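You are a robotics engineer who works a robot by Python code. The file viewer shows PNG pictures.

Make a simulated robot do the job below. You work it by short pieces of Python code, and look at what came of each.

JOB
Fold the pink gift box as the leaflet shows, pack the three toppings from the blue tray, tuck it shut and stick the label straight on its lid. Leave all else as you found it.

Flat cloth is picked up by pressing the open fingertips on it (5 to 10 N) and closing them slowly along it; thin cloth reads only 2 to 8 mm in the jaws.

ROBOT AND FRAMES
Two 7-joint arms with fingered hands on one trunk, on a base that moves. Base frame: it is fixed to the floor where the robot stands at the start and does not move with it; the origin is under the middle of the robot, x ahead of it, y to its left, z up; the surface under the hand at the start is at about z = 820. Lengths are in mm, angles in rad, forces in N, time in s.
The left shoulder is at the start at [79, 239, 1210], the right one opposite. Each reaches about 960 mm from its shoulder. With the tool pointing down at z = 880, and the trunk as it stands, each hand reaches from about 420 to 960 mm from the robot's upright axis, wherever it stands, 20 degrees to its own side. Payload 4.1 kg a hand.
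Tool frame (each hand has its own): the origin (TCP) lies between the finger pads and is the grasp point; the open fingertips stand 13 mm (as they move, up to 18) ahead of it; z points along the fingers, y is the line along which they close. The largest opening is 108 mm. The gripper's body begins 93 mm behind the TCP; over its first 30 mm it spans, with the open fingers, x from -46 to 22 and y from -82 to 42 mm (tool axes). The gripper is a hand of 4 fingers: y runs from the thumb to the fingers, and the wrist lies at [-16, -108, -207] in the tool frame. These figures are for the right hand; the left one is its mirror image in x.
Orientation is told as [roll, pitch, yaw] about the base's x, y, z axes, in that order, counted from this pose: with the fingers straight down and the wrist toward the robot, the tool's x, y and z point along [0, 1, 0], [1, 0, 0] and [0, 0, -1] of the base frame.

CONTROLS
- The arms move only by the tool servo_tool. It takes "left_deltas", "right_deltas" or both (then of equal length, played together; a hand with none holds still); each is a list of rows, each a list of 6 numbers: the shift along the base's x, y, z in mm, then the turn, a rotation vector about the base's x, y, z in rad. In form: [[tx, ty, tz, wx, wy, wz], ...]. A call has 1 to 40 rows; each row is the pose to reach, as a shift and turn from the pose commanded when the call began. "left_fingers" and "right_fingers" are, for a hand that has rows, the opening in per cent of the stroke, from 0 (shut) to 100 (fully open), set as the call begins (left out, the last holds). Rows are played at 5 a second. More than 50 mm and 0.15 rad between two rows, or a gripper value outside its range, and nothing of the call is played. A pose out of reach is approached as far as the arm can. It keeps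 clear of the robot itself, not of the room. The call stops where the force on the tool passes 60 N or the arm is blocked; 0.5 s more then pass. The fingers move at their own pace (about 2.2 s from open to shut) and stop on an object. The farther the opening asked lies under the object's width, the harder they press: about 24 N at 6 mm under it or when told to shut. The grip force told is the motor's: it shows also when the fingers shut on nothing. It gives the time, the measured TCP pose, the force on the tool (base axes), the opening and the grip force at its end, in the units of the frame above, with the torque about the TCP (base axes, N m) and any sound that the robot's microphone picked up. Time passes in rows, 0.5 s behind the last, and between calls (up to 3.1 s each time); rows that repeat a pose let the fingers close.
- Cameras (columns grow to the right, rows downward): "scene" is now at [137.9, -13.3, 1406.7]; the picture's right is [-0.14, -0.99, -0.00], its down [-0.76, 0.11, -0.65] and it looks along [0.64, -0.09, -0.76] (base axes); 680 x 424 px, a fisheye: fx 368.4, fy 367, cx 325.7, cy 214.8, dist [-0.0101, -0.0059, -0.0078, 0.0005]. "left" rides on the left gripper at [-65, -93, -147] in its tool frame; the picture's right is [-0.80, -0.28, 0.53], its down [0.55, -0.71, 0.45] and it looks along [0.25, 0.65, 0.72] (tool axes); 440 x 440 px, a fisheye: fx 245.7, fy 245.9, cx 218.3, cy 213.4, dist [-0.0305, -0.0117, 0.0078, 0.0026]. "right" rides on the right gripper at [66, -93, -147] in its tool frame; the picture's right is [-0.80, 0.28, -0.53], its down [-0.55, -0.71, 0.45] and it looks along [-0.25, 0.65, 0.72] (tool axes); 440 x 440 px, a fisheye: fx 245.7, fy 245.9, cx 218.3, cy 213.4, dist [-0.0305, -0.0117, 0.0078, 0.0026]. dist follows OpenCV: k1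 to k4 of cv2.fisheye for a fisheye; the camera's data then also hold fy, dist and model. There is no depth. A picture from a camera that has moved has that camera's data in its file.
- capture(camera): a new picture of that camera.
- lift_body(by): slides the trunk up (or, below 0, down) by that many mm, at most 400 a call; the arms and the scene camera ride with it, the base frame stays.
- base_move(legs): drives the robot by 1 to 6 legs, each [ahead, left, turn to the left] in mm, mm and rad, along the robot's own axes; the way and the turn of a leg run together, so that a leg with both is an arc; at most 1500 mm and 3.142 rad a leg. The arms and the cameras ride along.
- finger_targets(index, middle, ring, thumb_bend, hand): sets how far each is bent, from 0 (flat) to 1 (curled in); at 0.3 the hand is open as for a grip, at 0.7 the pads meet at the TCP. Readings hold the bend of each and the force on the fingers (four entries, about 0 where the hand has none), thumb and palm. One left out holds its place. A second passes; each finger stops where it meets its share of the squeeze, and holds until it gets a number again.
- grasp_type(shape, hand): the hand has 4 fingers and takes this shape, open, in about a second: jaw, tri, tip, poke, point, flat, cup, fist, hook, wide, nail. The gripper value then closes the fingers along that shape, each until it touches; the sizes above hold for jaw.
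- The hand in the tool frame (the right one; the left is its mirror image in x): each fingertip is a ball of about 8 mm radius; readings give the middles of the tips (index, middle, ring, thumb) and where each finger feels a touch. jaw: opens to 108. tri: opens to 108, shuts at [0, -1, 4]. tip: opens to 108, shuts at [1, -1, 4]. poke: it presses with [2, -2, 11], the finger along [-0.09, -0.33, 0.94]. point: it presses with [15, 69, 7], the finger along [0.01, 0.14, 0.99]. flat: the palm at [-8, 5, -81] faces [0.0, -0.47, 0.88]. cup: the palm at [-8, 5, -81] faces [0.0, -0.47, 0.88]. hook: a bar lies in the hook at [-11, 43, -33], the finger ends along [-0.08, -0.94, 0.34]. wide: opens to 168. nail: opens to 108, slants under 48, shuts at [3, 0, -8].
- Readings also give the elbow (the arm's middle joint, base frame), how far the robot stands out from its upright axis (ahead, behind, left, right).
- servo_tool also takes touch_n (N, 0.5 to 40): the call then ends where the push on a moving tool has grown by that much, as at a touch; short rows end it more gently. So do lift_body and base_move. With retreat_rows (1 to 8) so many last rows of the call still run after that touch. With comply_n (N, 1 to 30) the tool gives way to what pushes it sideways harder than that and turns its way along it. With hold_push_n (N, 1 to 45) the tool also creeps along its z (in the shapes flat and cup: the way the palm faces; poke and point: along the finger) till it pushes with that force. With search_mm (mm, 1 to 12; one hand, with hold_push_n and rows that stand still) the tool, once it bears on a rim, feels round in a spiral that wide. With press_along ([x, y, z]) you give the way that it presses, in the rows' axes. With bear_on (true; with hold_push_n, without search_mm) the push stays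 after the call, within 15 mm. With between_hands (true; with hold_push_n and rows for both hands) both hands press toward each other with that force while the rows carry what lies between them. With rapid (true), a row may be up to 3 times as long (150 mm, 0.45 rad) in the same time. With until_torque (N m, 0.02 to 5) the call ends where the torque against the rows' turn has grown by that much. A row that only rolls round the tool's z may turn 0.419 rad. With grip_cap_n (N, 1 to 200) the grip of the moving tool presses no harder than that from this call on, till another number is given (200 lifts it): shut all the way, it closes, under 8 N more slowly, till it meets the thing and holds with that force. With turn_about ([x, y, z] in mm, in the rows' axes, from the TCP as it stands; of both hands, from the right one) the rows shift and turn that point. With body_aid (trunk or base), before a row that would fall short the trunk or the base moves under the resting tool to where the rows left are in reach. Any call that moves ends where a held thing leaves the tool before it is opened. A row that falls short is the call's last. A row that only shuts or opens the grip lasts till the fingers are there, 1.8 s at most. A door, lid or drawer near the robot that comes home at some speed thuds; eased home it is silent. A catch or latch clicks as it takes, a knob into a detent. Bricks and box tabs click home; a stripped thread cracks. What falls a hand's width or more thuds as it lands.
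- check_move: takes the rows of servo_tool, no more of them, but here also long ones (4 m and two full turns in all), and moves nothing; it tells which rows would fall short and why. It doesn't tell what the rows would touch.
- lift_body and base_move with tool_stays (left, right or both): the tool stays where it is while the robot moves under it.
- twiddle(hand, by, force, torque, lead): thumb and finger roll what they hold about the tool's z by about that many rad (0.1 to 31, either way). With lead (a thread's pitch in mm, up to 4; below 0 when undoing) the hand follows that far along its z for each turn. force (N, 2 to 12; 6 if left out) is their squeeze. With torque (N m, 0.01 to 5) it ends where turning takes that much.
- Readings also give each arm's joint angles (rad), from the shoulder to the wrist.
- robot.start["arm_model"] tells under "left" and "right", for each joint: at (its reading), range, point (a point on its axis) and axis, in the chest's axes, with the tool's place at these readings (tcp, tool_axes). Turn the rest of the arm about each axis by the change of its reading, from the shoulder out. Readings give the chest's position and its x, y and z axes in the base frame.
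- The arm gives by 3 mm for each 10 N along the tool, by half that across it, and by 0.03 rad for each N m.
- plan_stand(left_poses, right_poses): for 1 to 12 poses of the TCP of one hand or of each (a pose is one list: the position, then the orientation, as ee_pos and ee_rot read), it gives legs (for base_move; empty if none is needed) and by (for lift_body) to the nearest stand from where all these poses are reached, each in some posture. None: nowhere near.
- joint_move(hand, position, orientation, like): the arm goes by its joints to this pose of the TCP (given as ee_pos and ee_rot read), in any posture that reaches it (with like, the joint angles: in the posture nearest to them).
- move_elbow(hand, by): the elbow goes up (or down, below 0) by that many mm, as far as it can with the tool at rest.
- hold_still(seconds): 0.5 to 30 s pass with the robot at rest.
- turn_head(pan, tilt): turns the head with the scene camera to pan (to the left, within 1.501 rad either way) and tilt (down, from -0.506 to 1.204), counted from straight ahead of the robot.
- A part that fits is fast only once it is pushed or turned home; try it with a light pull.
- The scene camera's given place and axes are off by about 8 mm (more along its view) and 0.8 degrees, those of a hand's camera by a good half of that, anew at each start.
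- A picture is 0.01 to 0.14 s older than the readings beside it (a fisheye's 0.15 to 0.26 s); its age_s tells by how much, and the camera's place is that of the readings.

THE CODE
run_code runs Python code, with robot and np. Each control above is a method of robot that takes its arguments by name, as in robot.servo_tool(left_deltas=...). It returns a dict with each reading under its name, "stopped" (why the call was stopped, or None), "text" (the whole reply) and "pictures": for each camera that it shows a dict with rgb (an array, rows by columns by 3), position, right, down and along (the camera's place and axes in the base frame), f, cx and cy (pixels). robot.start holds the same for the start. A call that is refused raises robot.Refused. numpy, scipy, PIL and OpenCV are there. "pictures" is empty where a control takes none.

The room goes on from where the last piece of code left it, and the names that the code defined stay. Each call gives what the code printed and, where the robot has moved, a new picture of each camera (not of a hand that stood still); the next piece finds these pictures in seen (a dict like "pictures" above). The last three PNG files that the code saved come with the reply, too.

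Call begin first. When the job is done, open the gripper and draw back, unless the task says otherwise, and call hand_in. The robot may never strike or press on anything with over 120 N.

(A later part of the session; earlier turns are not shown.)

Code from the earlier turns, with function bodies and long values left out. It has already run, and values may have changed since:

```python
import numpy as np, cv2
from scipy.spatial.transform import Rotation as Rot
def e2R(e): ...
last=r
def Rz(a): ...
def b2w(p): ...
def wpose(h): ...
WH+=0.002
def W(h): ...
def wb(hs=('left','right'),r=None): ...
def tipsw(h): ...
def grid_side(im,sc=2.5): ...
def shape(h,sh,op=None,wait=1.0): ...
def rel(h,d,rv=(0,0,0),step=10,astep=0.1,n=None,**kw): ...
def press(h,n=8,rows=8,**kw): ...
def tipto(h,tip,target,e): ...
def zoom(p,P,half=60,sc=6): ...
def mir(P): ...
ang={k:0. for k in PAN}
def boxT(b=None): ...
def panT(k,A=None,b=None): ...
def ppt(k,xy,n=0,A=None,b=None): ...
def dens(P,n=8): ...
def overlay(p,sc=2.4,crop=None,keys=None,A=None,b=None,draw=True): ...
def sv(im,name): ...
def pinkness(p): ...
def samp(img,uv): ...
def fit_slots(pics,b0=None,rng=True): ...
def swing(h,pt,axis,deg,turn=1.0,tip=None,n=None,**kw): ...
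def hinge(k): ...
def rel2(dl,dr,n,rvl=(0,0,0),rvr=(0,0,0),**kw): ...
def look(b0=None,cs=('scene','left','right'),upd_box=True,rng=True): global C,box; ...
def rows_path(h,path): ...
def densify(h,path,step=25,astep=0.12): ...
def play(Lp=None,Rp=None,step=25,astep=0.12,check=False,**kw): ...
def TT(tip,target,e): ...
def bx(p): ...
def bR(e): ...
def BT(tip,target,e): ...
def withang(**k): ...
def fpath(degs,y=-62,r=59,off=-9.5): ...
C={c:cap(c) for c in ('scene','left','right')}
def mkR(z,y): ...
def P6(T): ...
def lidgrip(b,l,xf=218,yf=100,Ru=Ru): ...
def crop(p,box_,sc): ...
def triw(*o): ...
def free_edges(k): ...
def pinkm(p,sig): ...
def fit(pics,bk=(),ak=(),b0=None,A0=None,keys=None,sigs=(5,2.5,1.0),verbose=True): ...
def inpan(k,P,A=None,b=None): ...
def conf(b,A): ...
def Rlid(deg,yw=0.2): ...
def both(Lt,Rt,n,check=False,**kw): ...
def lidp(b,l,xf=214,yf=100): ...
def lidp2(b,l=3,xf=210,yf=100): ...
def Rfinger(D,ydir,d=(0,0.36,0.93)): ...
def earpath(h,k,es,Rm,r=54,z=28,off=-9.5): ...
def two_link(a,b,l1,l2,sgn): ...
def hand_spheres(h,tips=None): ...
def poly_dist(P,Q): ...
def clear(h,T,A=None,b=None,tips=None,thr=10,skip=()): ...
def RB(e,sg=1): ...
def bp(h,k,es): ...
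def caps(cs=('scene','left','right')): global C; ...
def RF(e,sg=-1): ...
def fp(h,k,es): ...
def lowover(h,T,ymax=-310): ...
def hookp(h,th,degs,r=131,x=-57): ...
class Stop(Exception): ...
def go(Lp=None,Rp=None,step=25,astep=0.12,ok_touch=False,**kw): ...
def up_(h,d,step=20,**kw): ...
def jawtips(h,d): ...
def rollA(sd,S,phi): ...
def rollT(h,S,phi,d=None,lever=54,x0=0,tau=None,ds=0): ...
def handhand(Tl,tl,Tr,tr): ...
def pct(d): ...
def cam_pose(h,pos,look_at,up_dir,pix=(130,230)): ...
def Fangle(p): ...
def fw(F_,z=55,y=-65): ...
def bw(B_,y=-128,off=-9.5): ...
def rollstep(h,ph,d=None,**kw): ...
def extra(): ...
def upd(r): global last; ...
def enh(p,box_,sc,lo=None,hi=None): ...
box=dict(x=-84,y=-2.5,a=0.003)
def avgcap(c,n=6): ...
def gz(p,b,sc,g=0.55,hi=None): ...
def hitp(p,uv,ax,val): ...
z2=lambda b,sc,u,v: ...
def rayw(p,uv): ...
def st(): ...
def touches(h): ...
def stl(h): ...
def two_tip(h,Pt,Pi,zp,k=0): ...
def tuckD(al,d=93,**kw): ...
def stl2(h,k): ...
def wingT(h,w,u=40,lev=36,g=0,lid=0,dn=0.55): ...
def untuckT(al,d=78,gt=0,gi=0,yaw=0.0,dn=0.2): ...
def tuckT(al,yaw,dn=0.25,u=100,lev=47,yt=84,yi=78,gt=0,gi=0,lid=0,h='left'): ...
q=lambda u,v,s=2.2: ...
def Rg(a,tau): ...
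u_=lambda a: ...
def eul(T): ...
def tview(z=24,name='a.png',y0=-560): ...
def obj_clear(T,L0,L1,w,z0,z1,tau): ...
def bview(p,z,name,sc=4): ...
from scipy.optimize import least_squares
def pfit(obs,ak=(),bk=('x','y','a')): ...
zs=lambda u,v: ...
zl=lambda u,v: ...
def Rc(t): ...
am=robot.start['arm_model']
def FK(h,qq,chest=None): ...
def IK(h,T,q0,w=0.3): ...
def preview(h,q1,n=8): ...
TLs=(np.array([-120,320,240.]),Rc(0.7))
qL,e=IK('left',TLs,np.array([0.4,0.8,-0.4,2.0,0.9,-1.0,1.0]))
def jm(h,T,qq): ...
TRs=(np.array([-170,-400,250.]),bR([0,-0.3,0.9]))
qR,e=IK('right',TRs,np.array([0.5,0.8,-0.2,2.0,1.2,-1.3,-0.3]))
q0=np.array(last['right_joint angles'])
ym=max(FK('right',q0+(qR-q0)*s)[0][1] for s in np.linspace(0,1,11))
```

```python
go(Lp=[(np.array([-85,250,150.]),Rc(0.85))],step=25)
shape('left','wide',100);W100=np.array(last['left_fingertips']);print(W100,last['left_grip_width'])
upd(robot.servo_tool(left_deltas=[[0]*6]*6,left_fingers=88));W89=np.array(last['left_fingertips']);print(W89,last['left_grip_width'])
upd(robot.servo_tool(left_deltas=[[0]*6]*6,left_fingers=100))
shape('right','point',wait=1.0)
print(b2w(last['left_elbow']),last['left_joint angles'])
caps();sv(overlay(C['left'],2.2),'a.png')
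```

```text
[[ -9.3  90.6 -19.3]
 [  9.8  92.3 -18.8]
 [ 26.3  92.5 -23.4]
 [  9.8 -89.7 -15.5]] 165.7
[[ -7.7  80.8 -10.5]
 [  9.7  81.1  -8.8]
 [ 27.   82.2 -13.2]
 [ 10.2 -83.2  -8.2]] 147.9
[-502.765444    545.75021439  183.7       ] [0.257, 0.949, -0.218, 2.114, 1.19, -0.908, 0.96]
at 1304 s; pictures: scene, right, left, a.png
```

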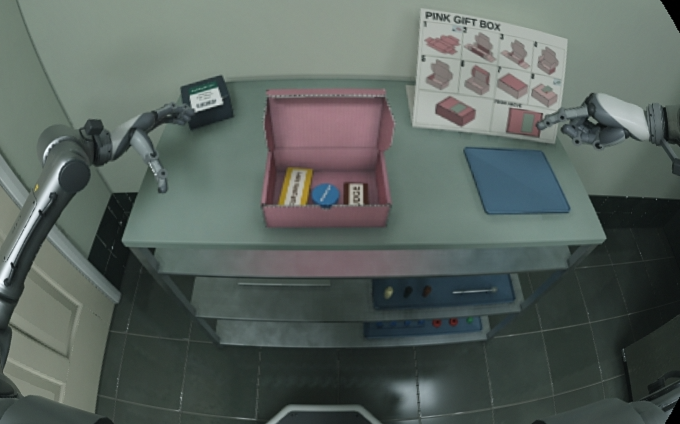

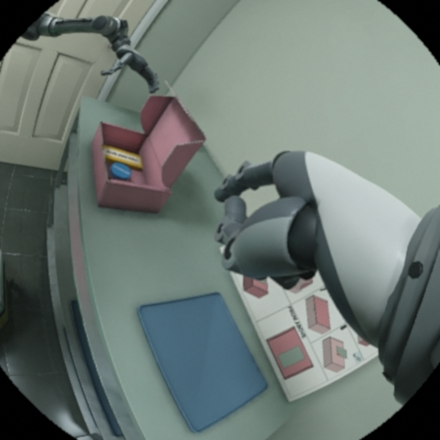

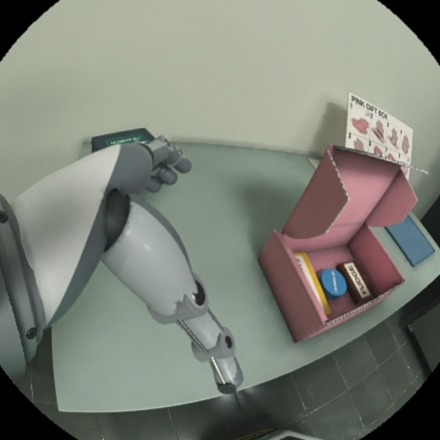

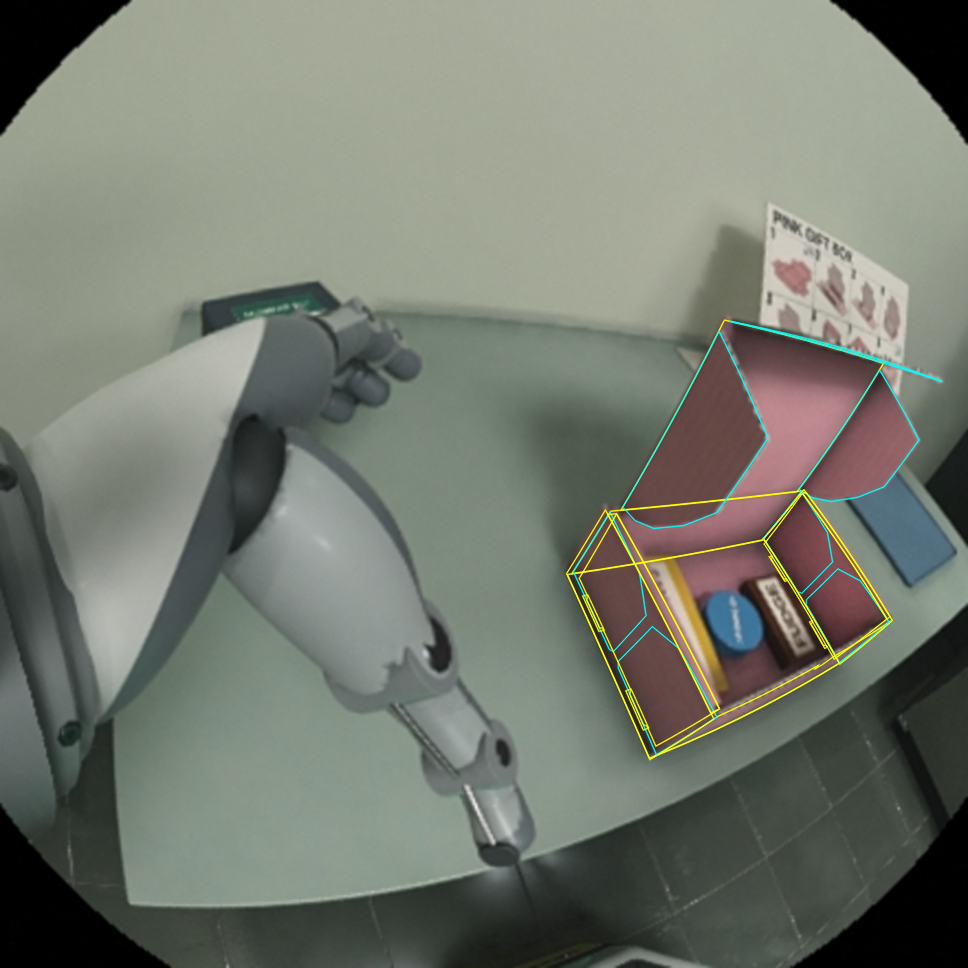

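```python
shape('left','jaw',40);JL=np.array(last['left_fingertips']);print(JL)
tl=0.85;RH=Rz(box['a'])@mkR([0,-np.sin(tl),-np.cos(tl)],[0,-np.cos(tl),np.sin(tl)])
mid=(JL[0]+JL[1])/2
TH=TT(mid,bx([-25,115.5,92]),RH)
for th in (0,30,60,89): print(th,clear('left',(TH[0]-[0,0,11],RH),A=withang(lid=th,T=90),thr=8))
print(play(Lp=[(TH[0]+[0,40,40],RH),TH],step=50,astep=0.15,check=True)[:200])
go(Lp=[(TH[0]+[0,50,45],RH),(TH[0]+[0,10,8],RH),TH],step=20)
e=bx([-25,115.5,92])-tipsw('left')[:2].mean(0);print(e);rel('left',[e[0],e[1],0])
rel('left',[0,0,-16],step=2,touch_n=3)
print(np.round(inpan('base',tipsw('left')),1),[None if t is None else np.round(inpan('base',t),1) for t in touches('left')])
press('left',16,8,press_along=[0,0,-1]);wb(('left',))
print(np.round(inpan('base',tipsw('left')),1),[None if t is None else np.round(inpan('base',t),1) for t in touches('left')])
caps();sv(overlay(C['left'],2.2),'a.png');sv(overlay(C['scene'],5,(210,60,410,250)),'b.png')
```

```text
[[ -9.   29.7   4.3]
 [  9.9  28.9   4.4]
 [ 27.5  30.1  -0.3]
 [  1.8 -28.4   3.5]]
0 {'idx_tip/eFL': 4, 'mid_tip/eFL': 8, 'idx/SL': 7, 'idx_tip/SL': 0, 'mid/SL': 6, 'mid_tip/SL': -1, 'ring_tip/SL': 3, 'idx/PL': 7, 'idx_tip/PL': 0, 'mid/PL': 6, 'mid_tip/PL': -1, 'ring_tip/PL': 3, 'idx_tip/IL': 1, 'mid_tip/IL': 1, 'ring_tip/IL': 6}
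30 {'idx_tip/eFL': 4, 'mid_tip/eFL': 8, 'mid/wL': 7, 'ring/wL': 5, 'ring_tip/wL': 3, 'idx/SL': 7, 'idx_tip/SL': 0, 'mid/SL': 6, 'mid_tip/SL': -1, 'ring_tip/SL': 3, 'idx/PL': 7, 'idx_tip/PL': 0, 'mid/PL': 6, 'mid_tip/PL': -1, 'ring_tip/PL': 3, 'idx_tip/IL': 1, 'mid_tip/IL': 1, 'ring_tip/IL': 6}
60 {'idx_tip/eFL': 4, 'mid_tip/eFL': 8, 'idx/wL': 3, 'idx_tip/wL': 0, 'mid/wL': 5, 'mid_tip/wL': 1, 'ring/wL': 7, 'ring_tip/wL': 4, 'idx/SL': 7, 'idx_tip/SL': 0, 'mid/SL': 6, 'mid_tip/SL': -1, 'ring_tip/SL': 3, 'idx/PL': 7, 'idx_tip/PL': 0, 'mid/PL': 6, 'mid_tip/PL': -1, 'ring_tip/PL': 3, 'idx_tip/IL': 1, 'mid_tip/IL': 1, 'ring_tip/IL': 6}
89 {'idx_tip/lid': 4, 'mid_tip/lid': 4, 'idx_tip/eFL': 4, 'mid_tip/eFL': 8, 'idx_tip/wL': 4, 'mid_tip/wL': 4, 'idx/SL': 7, 'idx_tip/SL': 0, 'mid/SL': 6, 'mid_tip/SL': -1, 'ring_tip/SL': 3, 'idx/PL': 7, 'idx_tip/PL': 0, 'mid/PL': 6, 'mid_tip/PL': -1, 'ring_tip/PL': 3, 'idx_tip/IL': 1, 'mid_tip/IL': 1, 'ring_tip/IL': 6}
every row is in reach
[ 0.92904455 -0.17571389  0.46814188]
  >> stopped in row 8 (left hand) the force on the tool changed by as much as was asked; the commanded pose now lies on the row's line, as far along as the tool got
[[-34.5 115.8  80.8]
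 [-15.6 115.5  80.3]
 [  2.6 118.8  84. ]
 [-23.3 155.8  36.4]] [None, array([-19. , 110.2,  73.3]), None, None]
l [-104.9  137.6   58. ] [ 0.012 -0.873 -1.584] F [-0.7  3.  17.5] w 44.4 ff [2.8, 14.8, 0.0, 0.1, 0.0, 0.0]
  t 1317.4 stopped None ["left joints allow a turn about the tool's z of: [2.094, -3.665]"]
[[-33.1 116.5  76.3]
 [-15.4 114.5  77.7]
 [  2.2 119.4  80. ]
 [-23.3 155.6  31.6]] [array([-37.5, 111.1,  71.5]), array([-17.8, 108.8,  71.8]), None, None]
at 1318 s; pictures: scene, left, a.png, b.png
```

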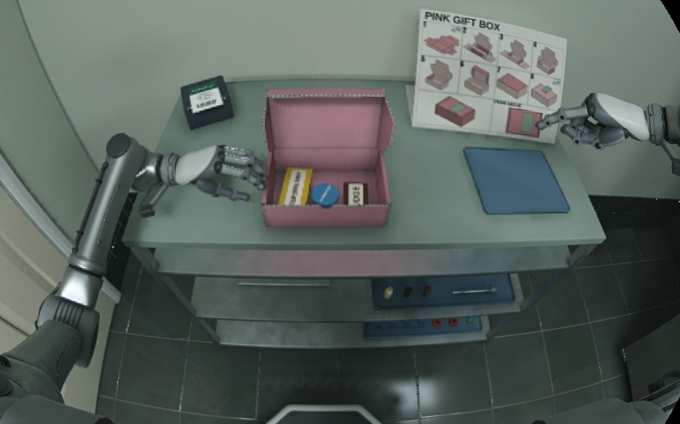

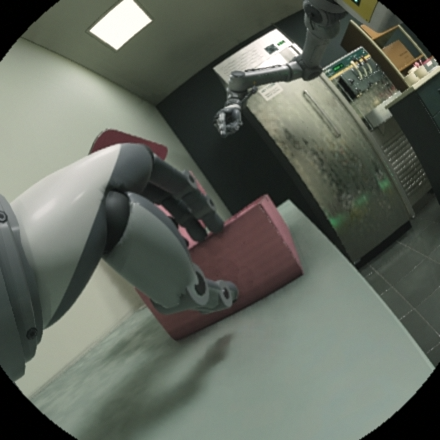

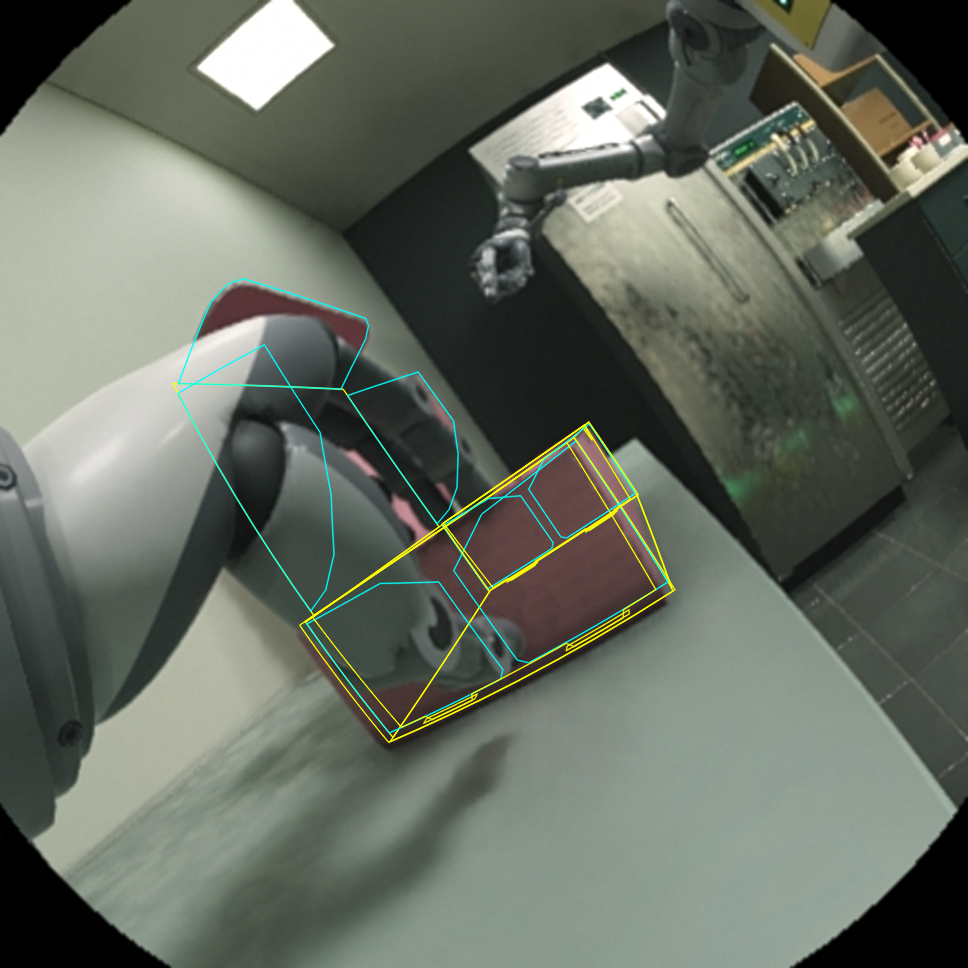

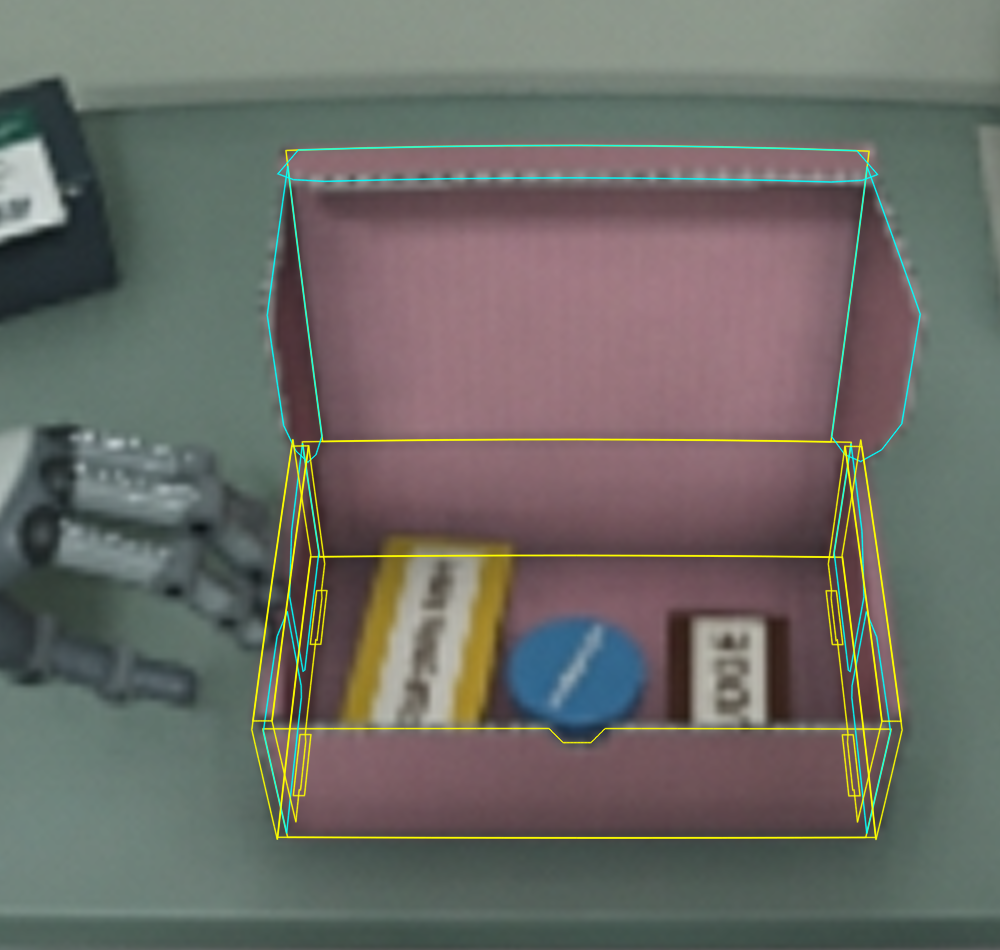

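```python
rel('left',[0,0,14],step=4);
e=bx([-25,119,0])-tipsw('left')[:2].mean(0);rel('left',[e[0],e[1],0])
rel('left',[0,0,-14],step=2,touch_n=3)
press('left',16,8,press_along=[0,0,-1]);wb(('left',))
print(np.round(inpan('base',tipsw('left')),1),[None if t is None else np.round(inpan('base',t),1) for t in touches('left')])
Tw=wingT('right',72,g=12)[0]
app=[(Tw[0]+[-25,-70,70],Tw[1]),(Tw[0]+[-10,-25,20],Tw[1]),Tw]
r_=play(Rp=app+[wingT('right',w)[0] for w in (90,123)],step=50,astep=0.15,check=True);print(r_[:300])
if r_.startswith('every'):
    go(Rp=app[:2],step=25);go(Rp=app[2:],step=8,touch_n=4)
    for w,l in ((85,2),(100,1),(112,0),(121,0)):
        T,A=wingT('right',w,lid=l);go(Rp=[T],step=3,astep=0.04,touch_n=9,ok_touch=True);print(w,end=' ');stl2('right','lid')
        if last['stopped']: break
    go(Rp=[wingT('right',w,g=g)[0] for w,g in ((105,3),(90,6),(75,10))],step=5,astep=0.05)
    up_('right',[-25,-40,50],step=15)
    caps();b_,A_=fit([C['scene'],C['right']],[],['lid','T','wR'],A0=withang(lid=0,wR=87),keys=['lid','T','wR','wL'],sigs=(2.5,1))
    sv(overlay(C['right'],2.2,A=A_),'c.png');sv(overlay(C['scene'],5,(210,60,410,250),A=A_),'b.png');wb()
```

```text
>> stopped in row 5 (left hand) the force on the tool changed by as much as was asked; the commanded pose now lies on the row's line, as far along as the tool got
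l [-106.1  141.1   58.3] [ 0.012 -0.875 -1.582] F [-0.8  2.4 18.2] w 43.7 ff [2.7, 15.6, 0.1, 0.0, 0.0, 0.0]
  t 1323.4 stopped None ["left joints allow a turn about the tool's z of: [2.094, -3.665]"]
[[-35.  121.   76.5]
 [-17.5 117.6  78.4]
 [  1.  123.   80.3]
 [-24.5 159.1  31.9]] [array([-39.2, 112.8,  71.3]), array([-20.3, 113. ,  70.8]), None, None]
every row is in reach
85 [0.5, 0.1, 0.0, 0.0, 0.0, 0.0] F [ 0.4 -0.9 -0.2] [[183.0, -117.0, 36.0], [183.0, -160.0, 47.0]] None
100 [1.0, 0.0, 0.1, 0.0, 0.1, 0.1] F [-0.9 -0.5  0. ] [[182.0, -106.0, 38.0], [184.0, -149.0, 50.0]] None
112 [1.3, 0.0, 0.1, 0.1, 0.0, 0.0] F [-0.4 -1.2 -0.9] [[185.0, -100.0, 36.0], [186.0, -142.0, 50.0]] None
121 [2.2, 0.0, 0.0, 0.1, 0.0, 0.1] F [-0.3 -2.  -0.5] [[186.0, -94.0, 34.0], [187.0, -137.0, 48.0]] None
{'x': -79.511, 'y': -1, 'a': 0.003} {'lid': -1.8, 'T': 66.9, 'wR': 90.0} -0.784
l [-105.4  138.5   62.3] [ 0.014 -0.873 -1.584] F [-0.5  0.9 16. ] w 42.9 ff [0.1, 16.0, 0.1, 0.0, 0.0, 0.0]
r [ -61.1 -225.4  118.5] [-0.015 -0.694  1.257] F [-0.4 -0.5 -0.4] w 103.9 ff [0.0, 0.1, 0.0, 0.0, 0.1, 0.1]
  t 1338.5 stopped None []
at 1339 s; pictures: scene, right, c.png, b.png
```

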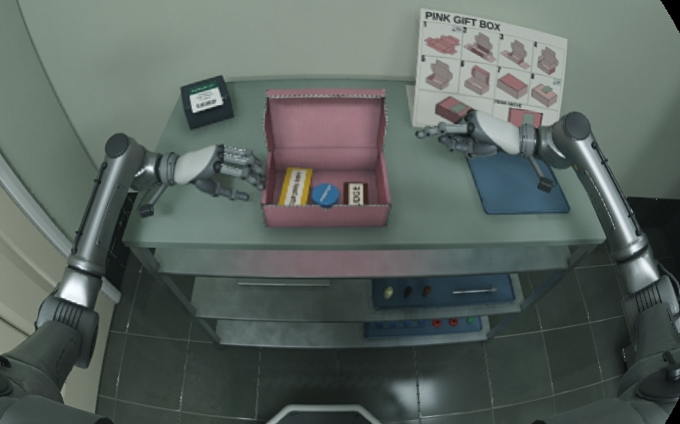

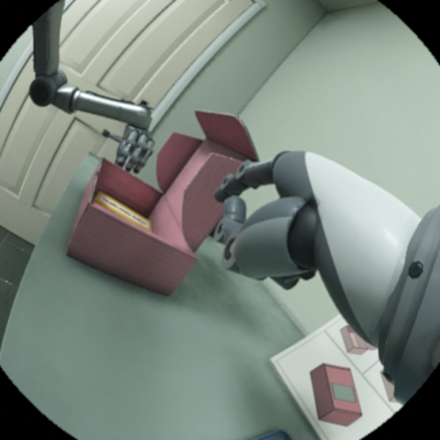

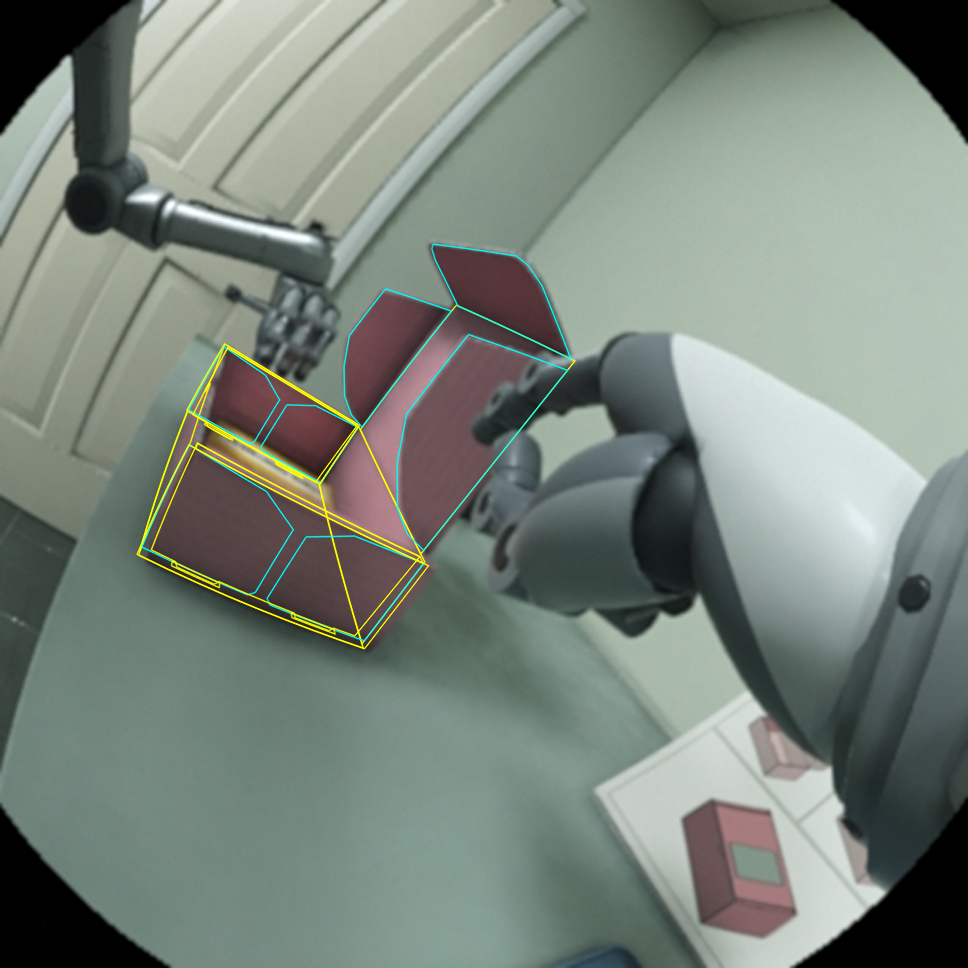

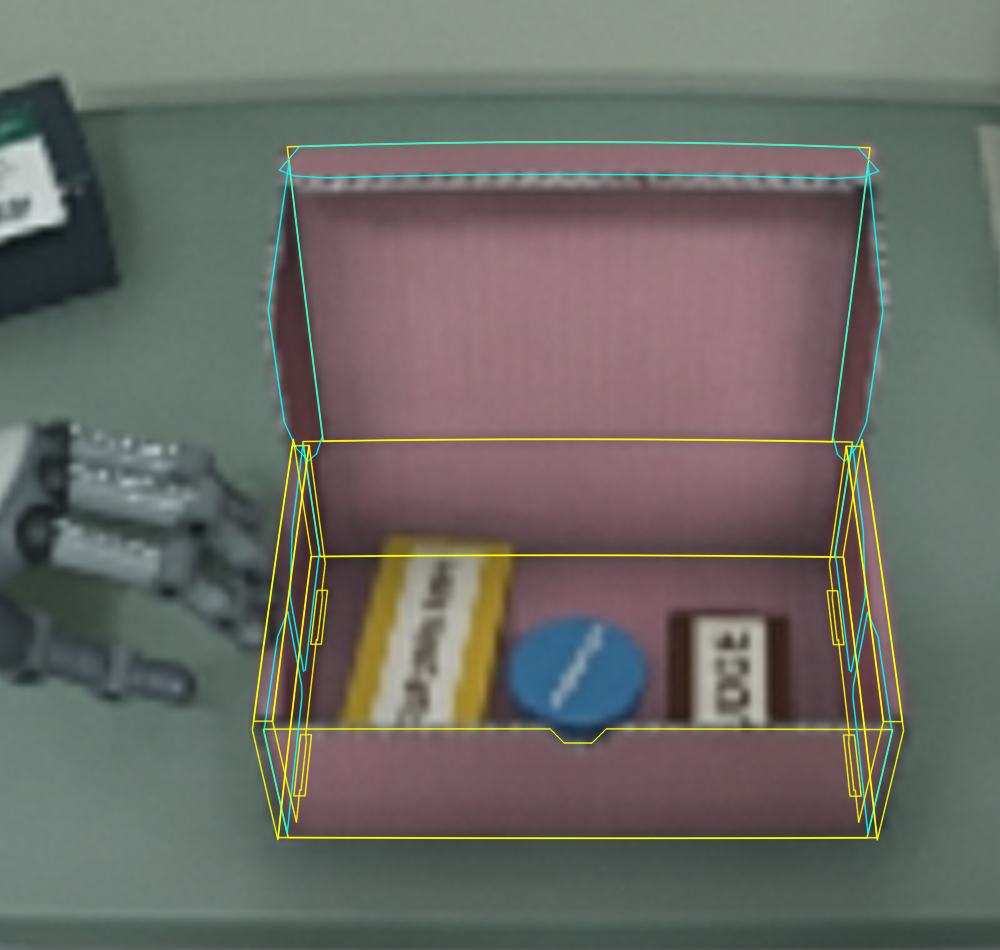

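```python
ang.update(wR=90,wL=88,T=67,lid=-1);box.update(a=0.009,x=-79.2)
def Rtau(t): return Rz(box['a'])@mkR([np.sin(t),0,-np.cos(t)],[np.cos(t),0,np.sin(t)])
def lidT(th,tau,d,f=27,g=0,al=67):
    A=withang(lid=90-th,T=al);P=ppt('lid',[290-f,-5],-9.5-g,A)
    return TT(jawtips('right',d)[1],P,Rtau(tau)),A
def tuckC(th,al,f=27,l=42,g=0):
    A=withang(lid=90-th,T=al);Pf=inpan('base',ppt('lid',[290-f,0],-9.5,A));Pt=inpan('base',ppt('T',[290+l,0],-9.5-g,A))
    v=Pf-Pt;return np.arctan2(v[2],v[0]),np.hypot(v[0],v[2])
for th,tau in [(91,0.1),(75,0.25),(60,0.45),(45,0.65),(38,0.7)]:
    T,A=lidT(th,tau,124);print(th,np.round(T[0]),'wr',np.round(T[0]+T[1]@[-16,-108,-207]),clear('right',T,A=A,tips=jawtips('right',124),thr=12),handhand(wpose('left'),None,T,jawtips('right',124)))
for th,al in [(38,67),(38,80),(36,95),(32,105),(27,106),(22,104)]:
    tau,d=tuckC(th,al);T,A=lidT(th,tau,d,al=al);tip=inpan('base',ppt('T',[355,0],0,A))
    print(th,al,round(tau,2),round(d,1),np.round(T[0]),'tip',np.round(tip),clear('right',T,A=A,tips=jawtips('right',d),thr=8),handhand(wpose('left'),None,T,jawtips('right',d)))
T0=lidT(91,0.1,124,g=10)[0]
for dz in (0,20,40,70): print(dz,clear('right',(T0[0]+[0,0,dz],T0[1]),tips=jawtips('right',124),thr=14))
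```

```text
91 [-55.   4. 188.] wr [-183.  -13.  383.] {'idx/lid': -6, 'idx_tip/lid': 0, 'mid/lid': -9, 'mid_tip/lid': 0, 'ring/lid': -6, 'ring_tip/lid': 0, 'idx/T': -5, 'mid/T': -8, 'ring/T': -6} (129, 'idx', 'thumb_tip')
75 [-87.   4. 177.] wr [-243.  -13.  351.] {'idx/lid': -3, 'idx_tip/lid': 0, 'mid/lid': -6, 'mid_tip/lid': 0, 'ring/lid': -2, 'ring_tip/lid': 0, 'idx/T': -2, 'mid/T': -6, 'ring/T': -2} (126, 'idx', 'thumb_tip')
60 [-113.    4.  156.] wr [-300.  -14.  295.] {'idx/lid': -1, 'idx_tip/lid': 0, 'mid/lid': -4, 'mid_tip/lid': 0, 'ring/lid': 0, 'ring_tip/lid': 1, 'idx/T': -1, 'mid/T': -4, 'ring/T': 0} (116, 'ring', 'idx_tip')
45 [-133.    4.  128.] wr [-344.  -14.  227.] {'idx/lid': 0, 'idx_tip/lid': 0, 'mid/lid': -3, 'mid_tip/lid': 0, 'ring/lid': 1, 'ring_tip/lid': 1, 'idx/T': 1, 'mid/T': -3, 'ring/T': 1} (109, 'ring', 'idx_tip')
38 [-142.    3.  115.] wr [-358.  -15.  204.] {'idx/lid': 1, 'idx_tip/lid': 0, 'mid/lid': -1, 'mid_tip/lid': 0, 'ring/lid': 2, 'ring_tip/lid': 1, 'idx/T': 2, 'mid/T': -1, 'ring/T': 4} (106, 'ring', 'idx_tip')
38 67 0.04 68.5 [-126.    4.  155.] tip [-97.   0. 128.] {'idx/lid': 8, 'idx_tip/lid': 0, 'mid/lid': 8, 'mid_tip/lid': 0, 'ring_tip/lid': 3, 'thumb_tip/T': 1} (106, 'ring', 'idx_tip')
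38 80 0.18 65.8 [-125.    4.  150.] tip [-88.   0. 116.] {'idx/lid': 8, 'idx_tip/lid': 0, 'mid/lid': 7, 'mid_tip/lid': 0, 'ring_tip/lid': 3, 'thumb_tip/T': 1} (106, 'ring', 'idx_tip')
36 95 0.38 61.6 [-125.    4.  141.] tip [-76.   0. 100.] {'idx/lid': 7, 'idx_tip/lid': 0, 'mid/lid': 6, 'mid_tip/lid': 0, 'ring_tip/lid': 2, 'thumb_tip/T': 1} (105, 'idx', 'idx_tip')
32 105 0.56 58.3 [-127.    4.  130.] tip [-67.   0.  85.] {'idx/lid': 7, 'idx_tip/lid': 0, 'mid/lid': 6, 'mid_tip/lid': 0, 'ring_tip/lid': 2, 'thumb_tip/T': 1} (103, 'idx', 'idx_tip')
27 106 0.66 58.0 [-131.    4.  119.] tip [-67.   0.  73.] {'idx/lid': 7, 'idx_tip/lid': 0, 'mid/lid': 6, 'mid_tip/lid': 0, 'ring_tip/lid': 2, 'thumb_tip/T': 1} (99, 'idx', 'idx_tip')
22 104 0.73 58.7 [-135.    3.  109.] tip [-69.   0.  60.] {'thumb_tip/F': 7, 'idx/lid': 7, 'idx_tip/lid': 0, 'mid/lid': 6, 'mid_tip/lid': 0, 'ring_tip/lid': 2, 'thumb_tip/T': 1} (96, 'idx', 'idx_tip')
0 {'idx/lid': 3, 'idx_tip/lid': 10, 'mid/lid': -1, 'mid_tip/lid': 10, 'ring/lid': 4, 'ring_tip/lid': 10, 'idx/T': 3, 'mid/T': -1, 'ring/T': 4}
20 {'idx/lid': 8, 'idx_tip/lid': 10, 'mid/lid': 7, 'mid_tip/lid': 10, 'ring/lid': 8, 'ring_tip/lid': 9, 'idx/T': 8, 'idx_tip/T': 11, 'mid/T': 7, 'mid_tip/T': 11, 'ring/T': 8, 'ring_tip/T': 10}
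40 {'idx_tip/lid': 14, 'mid_tip/lid': 14, 'idx_tip/T': 14, 'mid_tip/T': 14}
70 {}
at 1339 s; pictures: none, as the robot has not moved
```

```python
T0=lidT(91,-0.05,124,f=22,g=12)[0]
for th,tau in [(91,-0.05),(75,-0.03),(60,0),(45,0.03),(39,0.04)]:
    T,A=lidT(th,tau,124,f=22 if th>70 else 27);print(th,clear('right',T,A=A,tips=jawtips('right',124),thr=6))
app=[(np.array([-120,-220,260.]),bR([0,-0.3,0.7])),(T0[0]+[-20,-150,110],bR([0,0,0.3])),(T0[0]+[0,0,95],T0[1]),(T0[0]+[0,0,40],T0[1]),T0]
print([clear('right',T,tips=jawtips('right',124),thr=12) for T in app])
r_=play(Rp=app+[lidT(60,0,124)[0],lidT(39,0.04,124)[0],lidT(27,0.66,58)[0]],step=50,astep=0.15,check=True);print(r_[:400])
if r_.startswith('every'):
    go(Rp=app[:1],step=25);shape('right','jaw',100)
    go(Rp=app[1:4],step=25);go(Rp=app[4:],step=8,touch_n=3)
    for th,tau,f in [(88,-0.05,22),(80,-0.04,22),(72,-0.03,23),(66,-0.02,25),(60,0,27)]:
        T,A=lidT(th,tau,124,f=f);go(Rp=[T],step=4,astep=0.04,touch_n=6,ok_touch=True)
        print(th,last['right_finger forces'],np.round(Rz(-WH)@last['right_contact_force'],1),np.round(Rz(-WH)@last['left_contact_force'],1),last['stopped'])
        if last['stopped']: break
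    caps();sv(overlay(C['right'],2.2,A=A),'c.png');sv(overlay(C['scene'],5,(210,60,410,250),A=A),'b.png');sv(overlay(C['left'],2.2,A=A),'a.png')
```

```text
91 {'idx/lid': -2, 'idx_tip/lid': 0, 'mid/lid': -4, 'mid_tip/lid': 0, 'ring/lid': -1, 'ring_tip/lid': 0, 'idx/T': -2, 'mid/T': -4, 'ring/T': -1}
75 {'idx/lid': 2, 'idx_tip/lid': 0, 'mid/lid': 1, 'mid_tip/lid': 0, 'ring/lid': 3, 'ring_tip/lid': 1, 'idx/T': 4, 'mid/T': 2, 'ring/T': 4}
60 {'idx/lid': 3, 'idx_tip/lid': 0, 'mid/lid': 3, 'mid_tip/lid': 0, 'ring/lid': 6, 'ring_tip/lid': 2}
45 {'idx/lid': 5, 'idx_tip/lid': 0, 'mid/lid': 4, 'mid_tip/lid': 0, 'ring_tip/lid': 3}
39 {'idx/lid': 6, 'idx_tip/lid': 0, 'mid/lid': 5, 'mid_tip/lid': 0, 'ring_tip/lid': 3}
[{}, {}, {}, {}, {'idx/lid': 10, 'mid/lid': 7, 'ring/lid': 11, 'idx/T': 10, 'mid/T': 7, 'ring/T': 11}]
every row is in reach
88 [0.5, 0.0, 0.0, 0.1, 0.0, 0.1] [-0.2  0.3  0.1] [-0.5 -1.8 17.4] None
80 [1.1, 0.0, 0.1, 0.0, 0.1, 0.0] [ 1.5 -0.4 -0.3] [ 1.5 -1.6 15.9] None
72 [1.0, 0.7, 0.1, 0.0, 0.0, 0.1] [ 2.2  0.9 -0.3] [-0.5 -2.4 16.4] None
66 [2.3, 0.0, 0.0, 0.1, 0.0, 0.0] [ 1.9 -0.3  0.3] [-0.8 -0.9 17. ] None
60 [1.7, 0.0, 0.0, 0.0, 0.0, 0.0] [ 0.8 -0.7  1.1] [-0.4  6.2 12.9] None
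at 1357 s; pictures: scene, right, left, c.png, b.png, a.png
```

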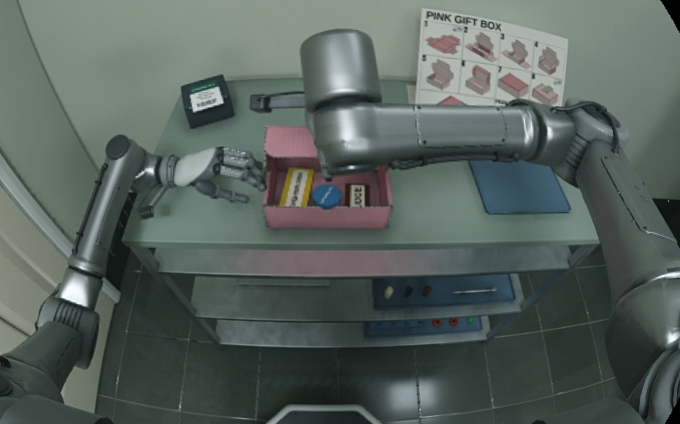

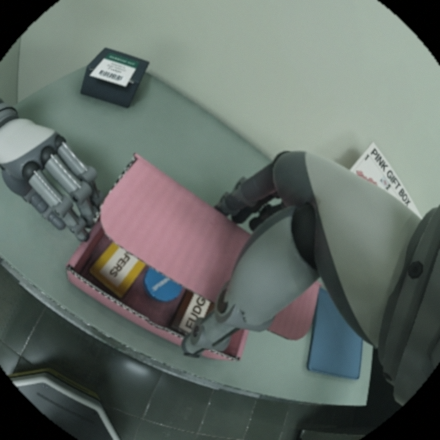

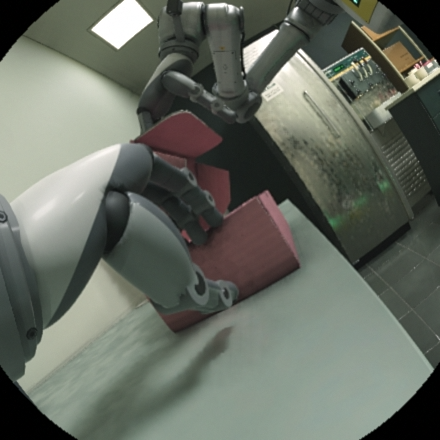

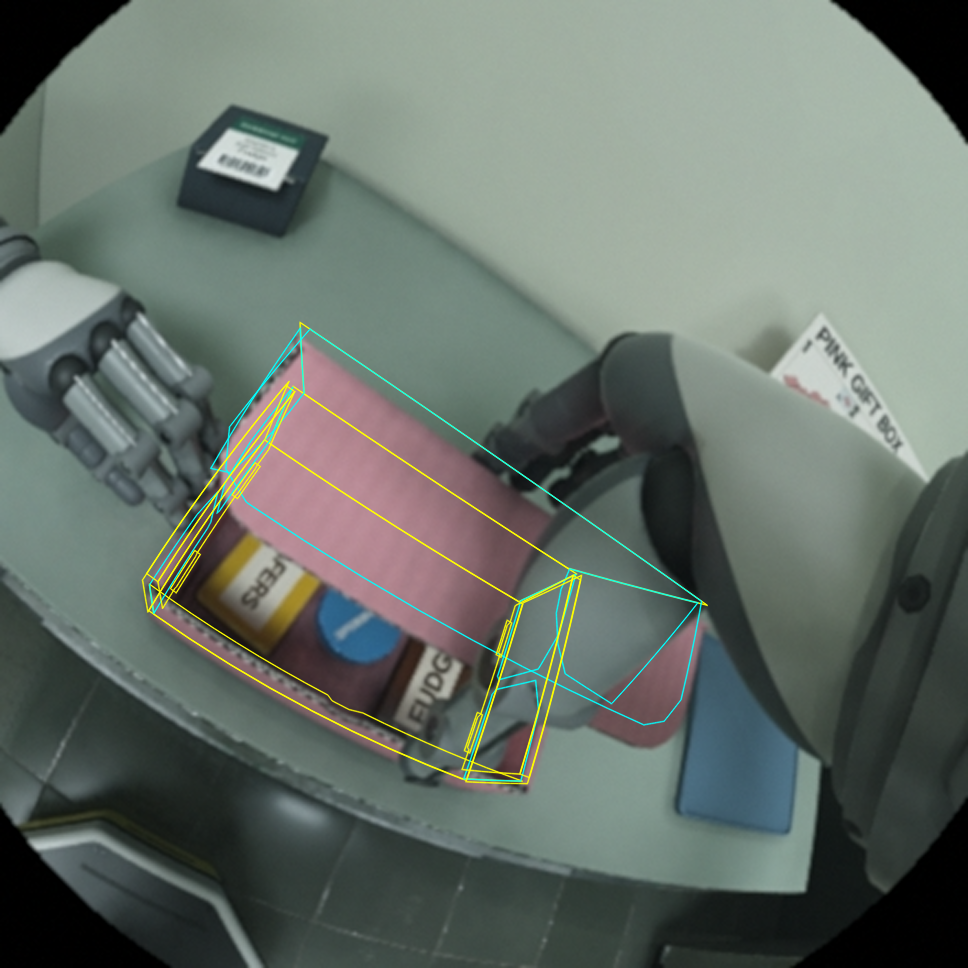

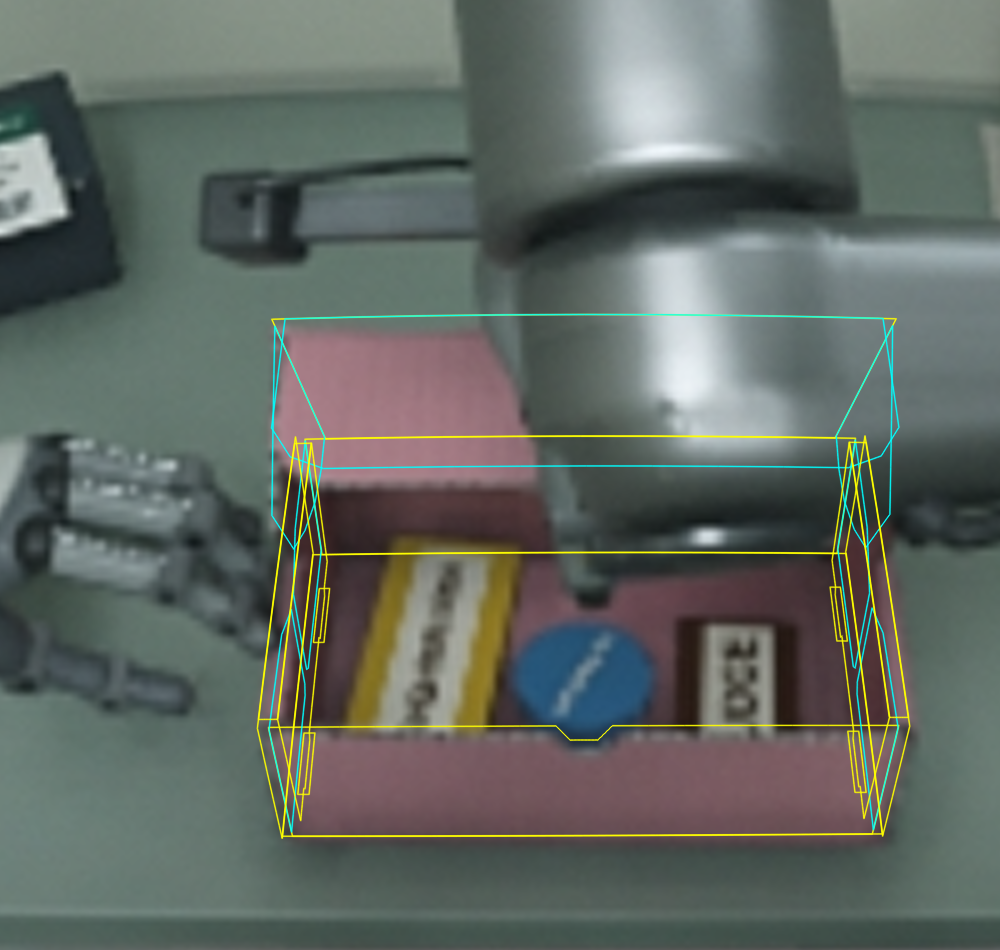

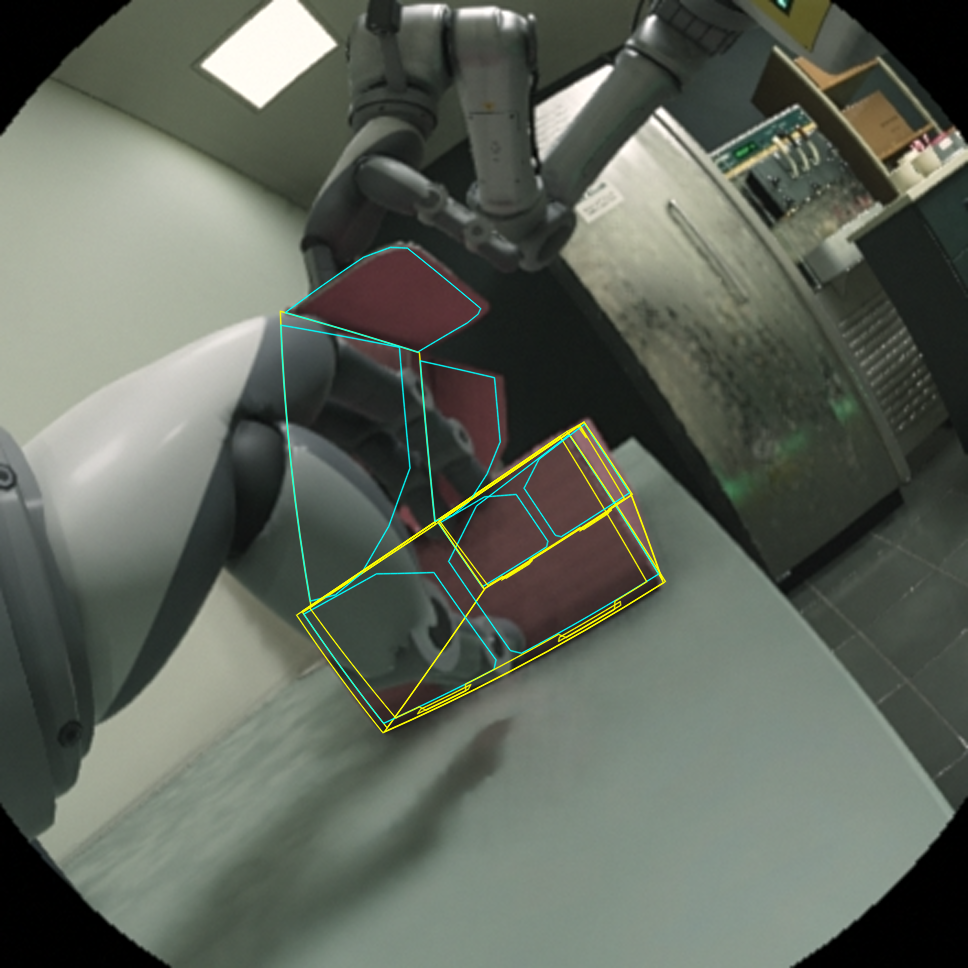

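```python
wb();print(np.round(inpan('base',tipsw('left')),1),[None if t is None else np.round(inpan('base',t),1) for t in touches('left')],last.get('left_still pressing with'))
pr=avgcap('right',4);pl=avgcap('left',4);ps=avgcap('scene',4)
sv(crop(pr,(50,130,270,380),4),'a.png');sv(crop(pl,(110,90,330,350),4),'b.png');sv(crop(ps,(250,110,410,240),6),'c.png')
```

```text
l [-106.6  142.3   54.5] [-1.000e-03 -8.780e-01 -1.574e+00] F [-2.3  5.1 15.6] w 45.5 ff [17.2, 0.1, 0.1, 0.1, 0.0, 0.0]
r [-118.8    3.8  182.6] [0.004 0.002 0.012] F [ 1.1 -0.9  1.8] w 104.5 ff [2.0, 0.1, 0.0, 0.0, 0.0, 0.0]
  t 1357.3 stopped None []
[[-35.7 117.7  76.9]
 [-16.7 122.1  72.6]
 [  1.2 124.2  76.3]
 [-24.5 160.3  28. ]] [array([-38.9, 110.3,  73.5]), None, None, None] 16
at 1357 s; pictures: a.png, b.png, c.png
```

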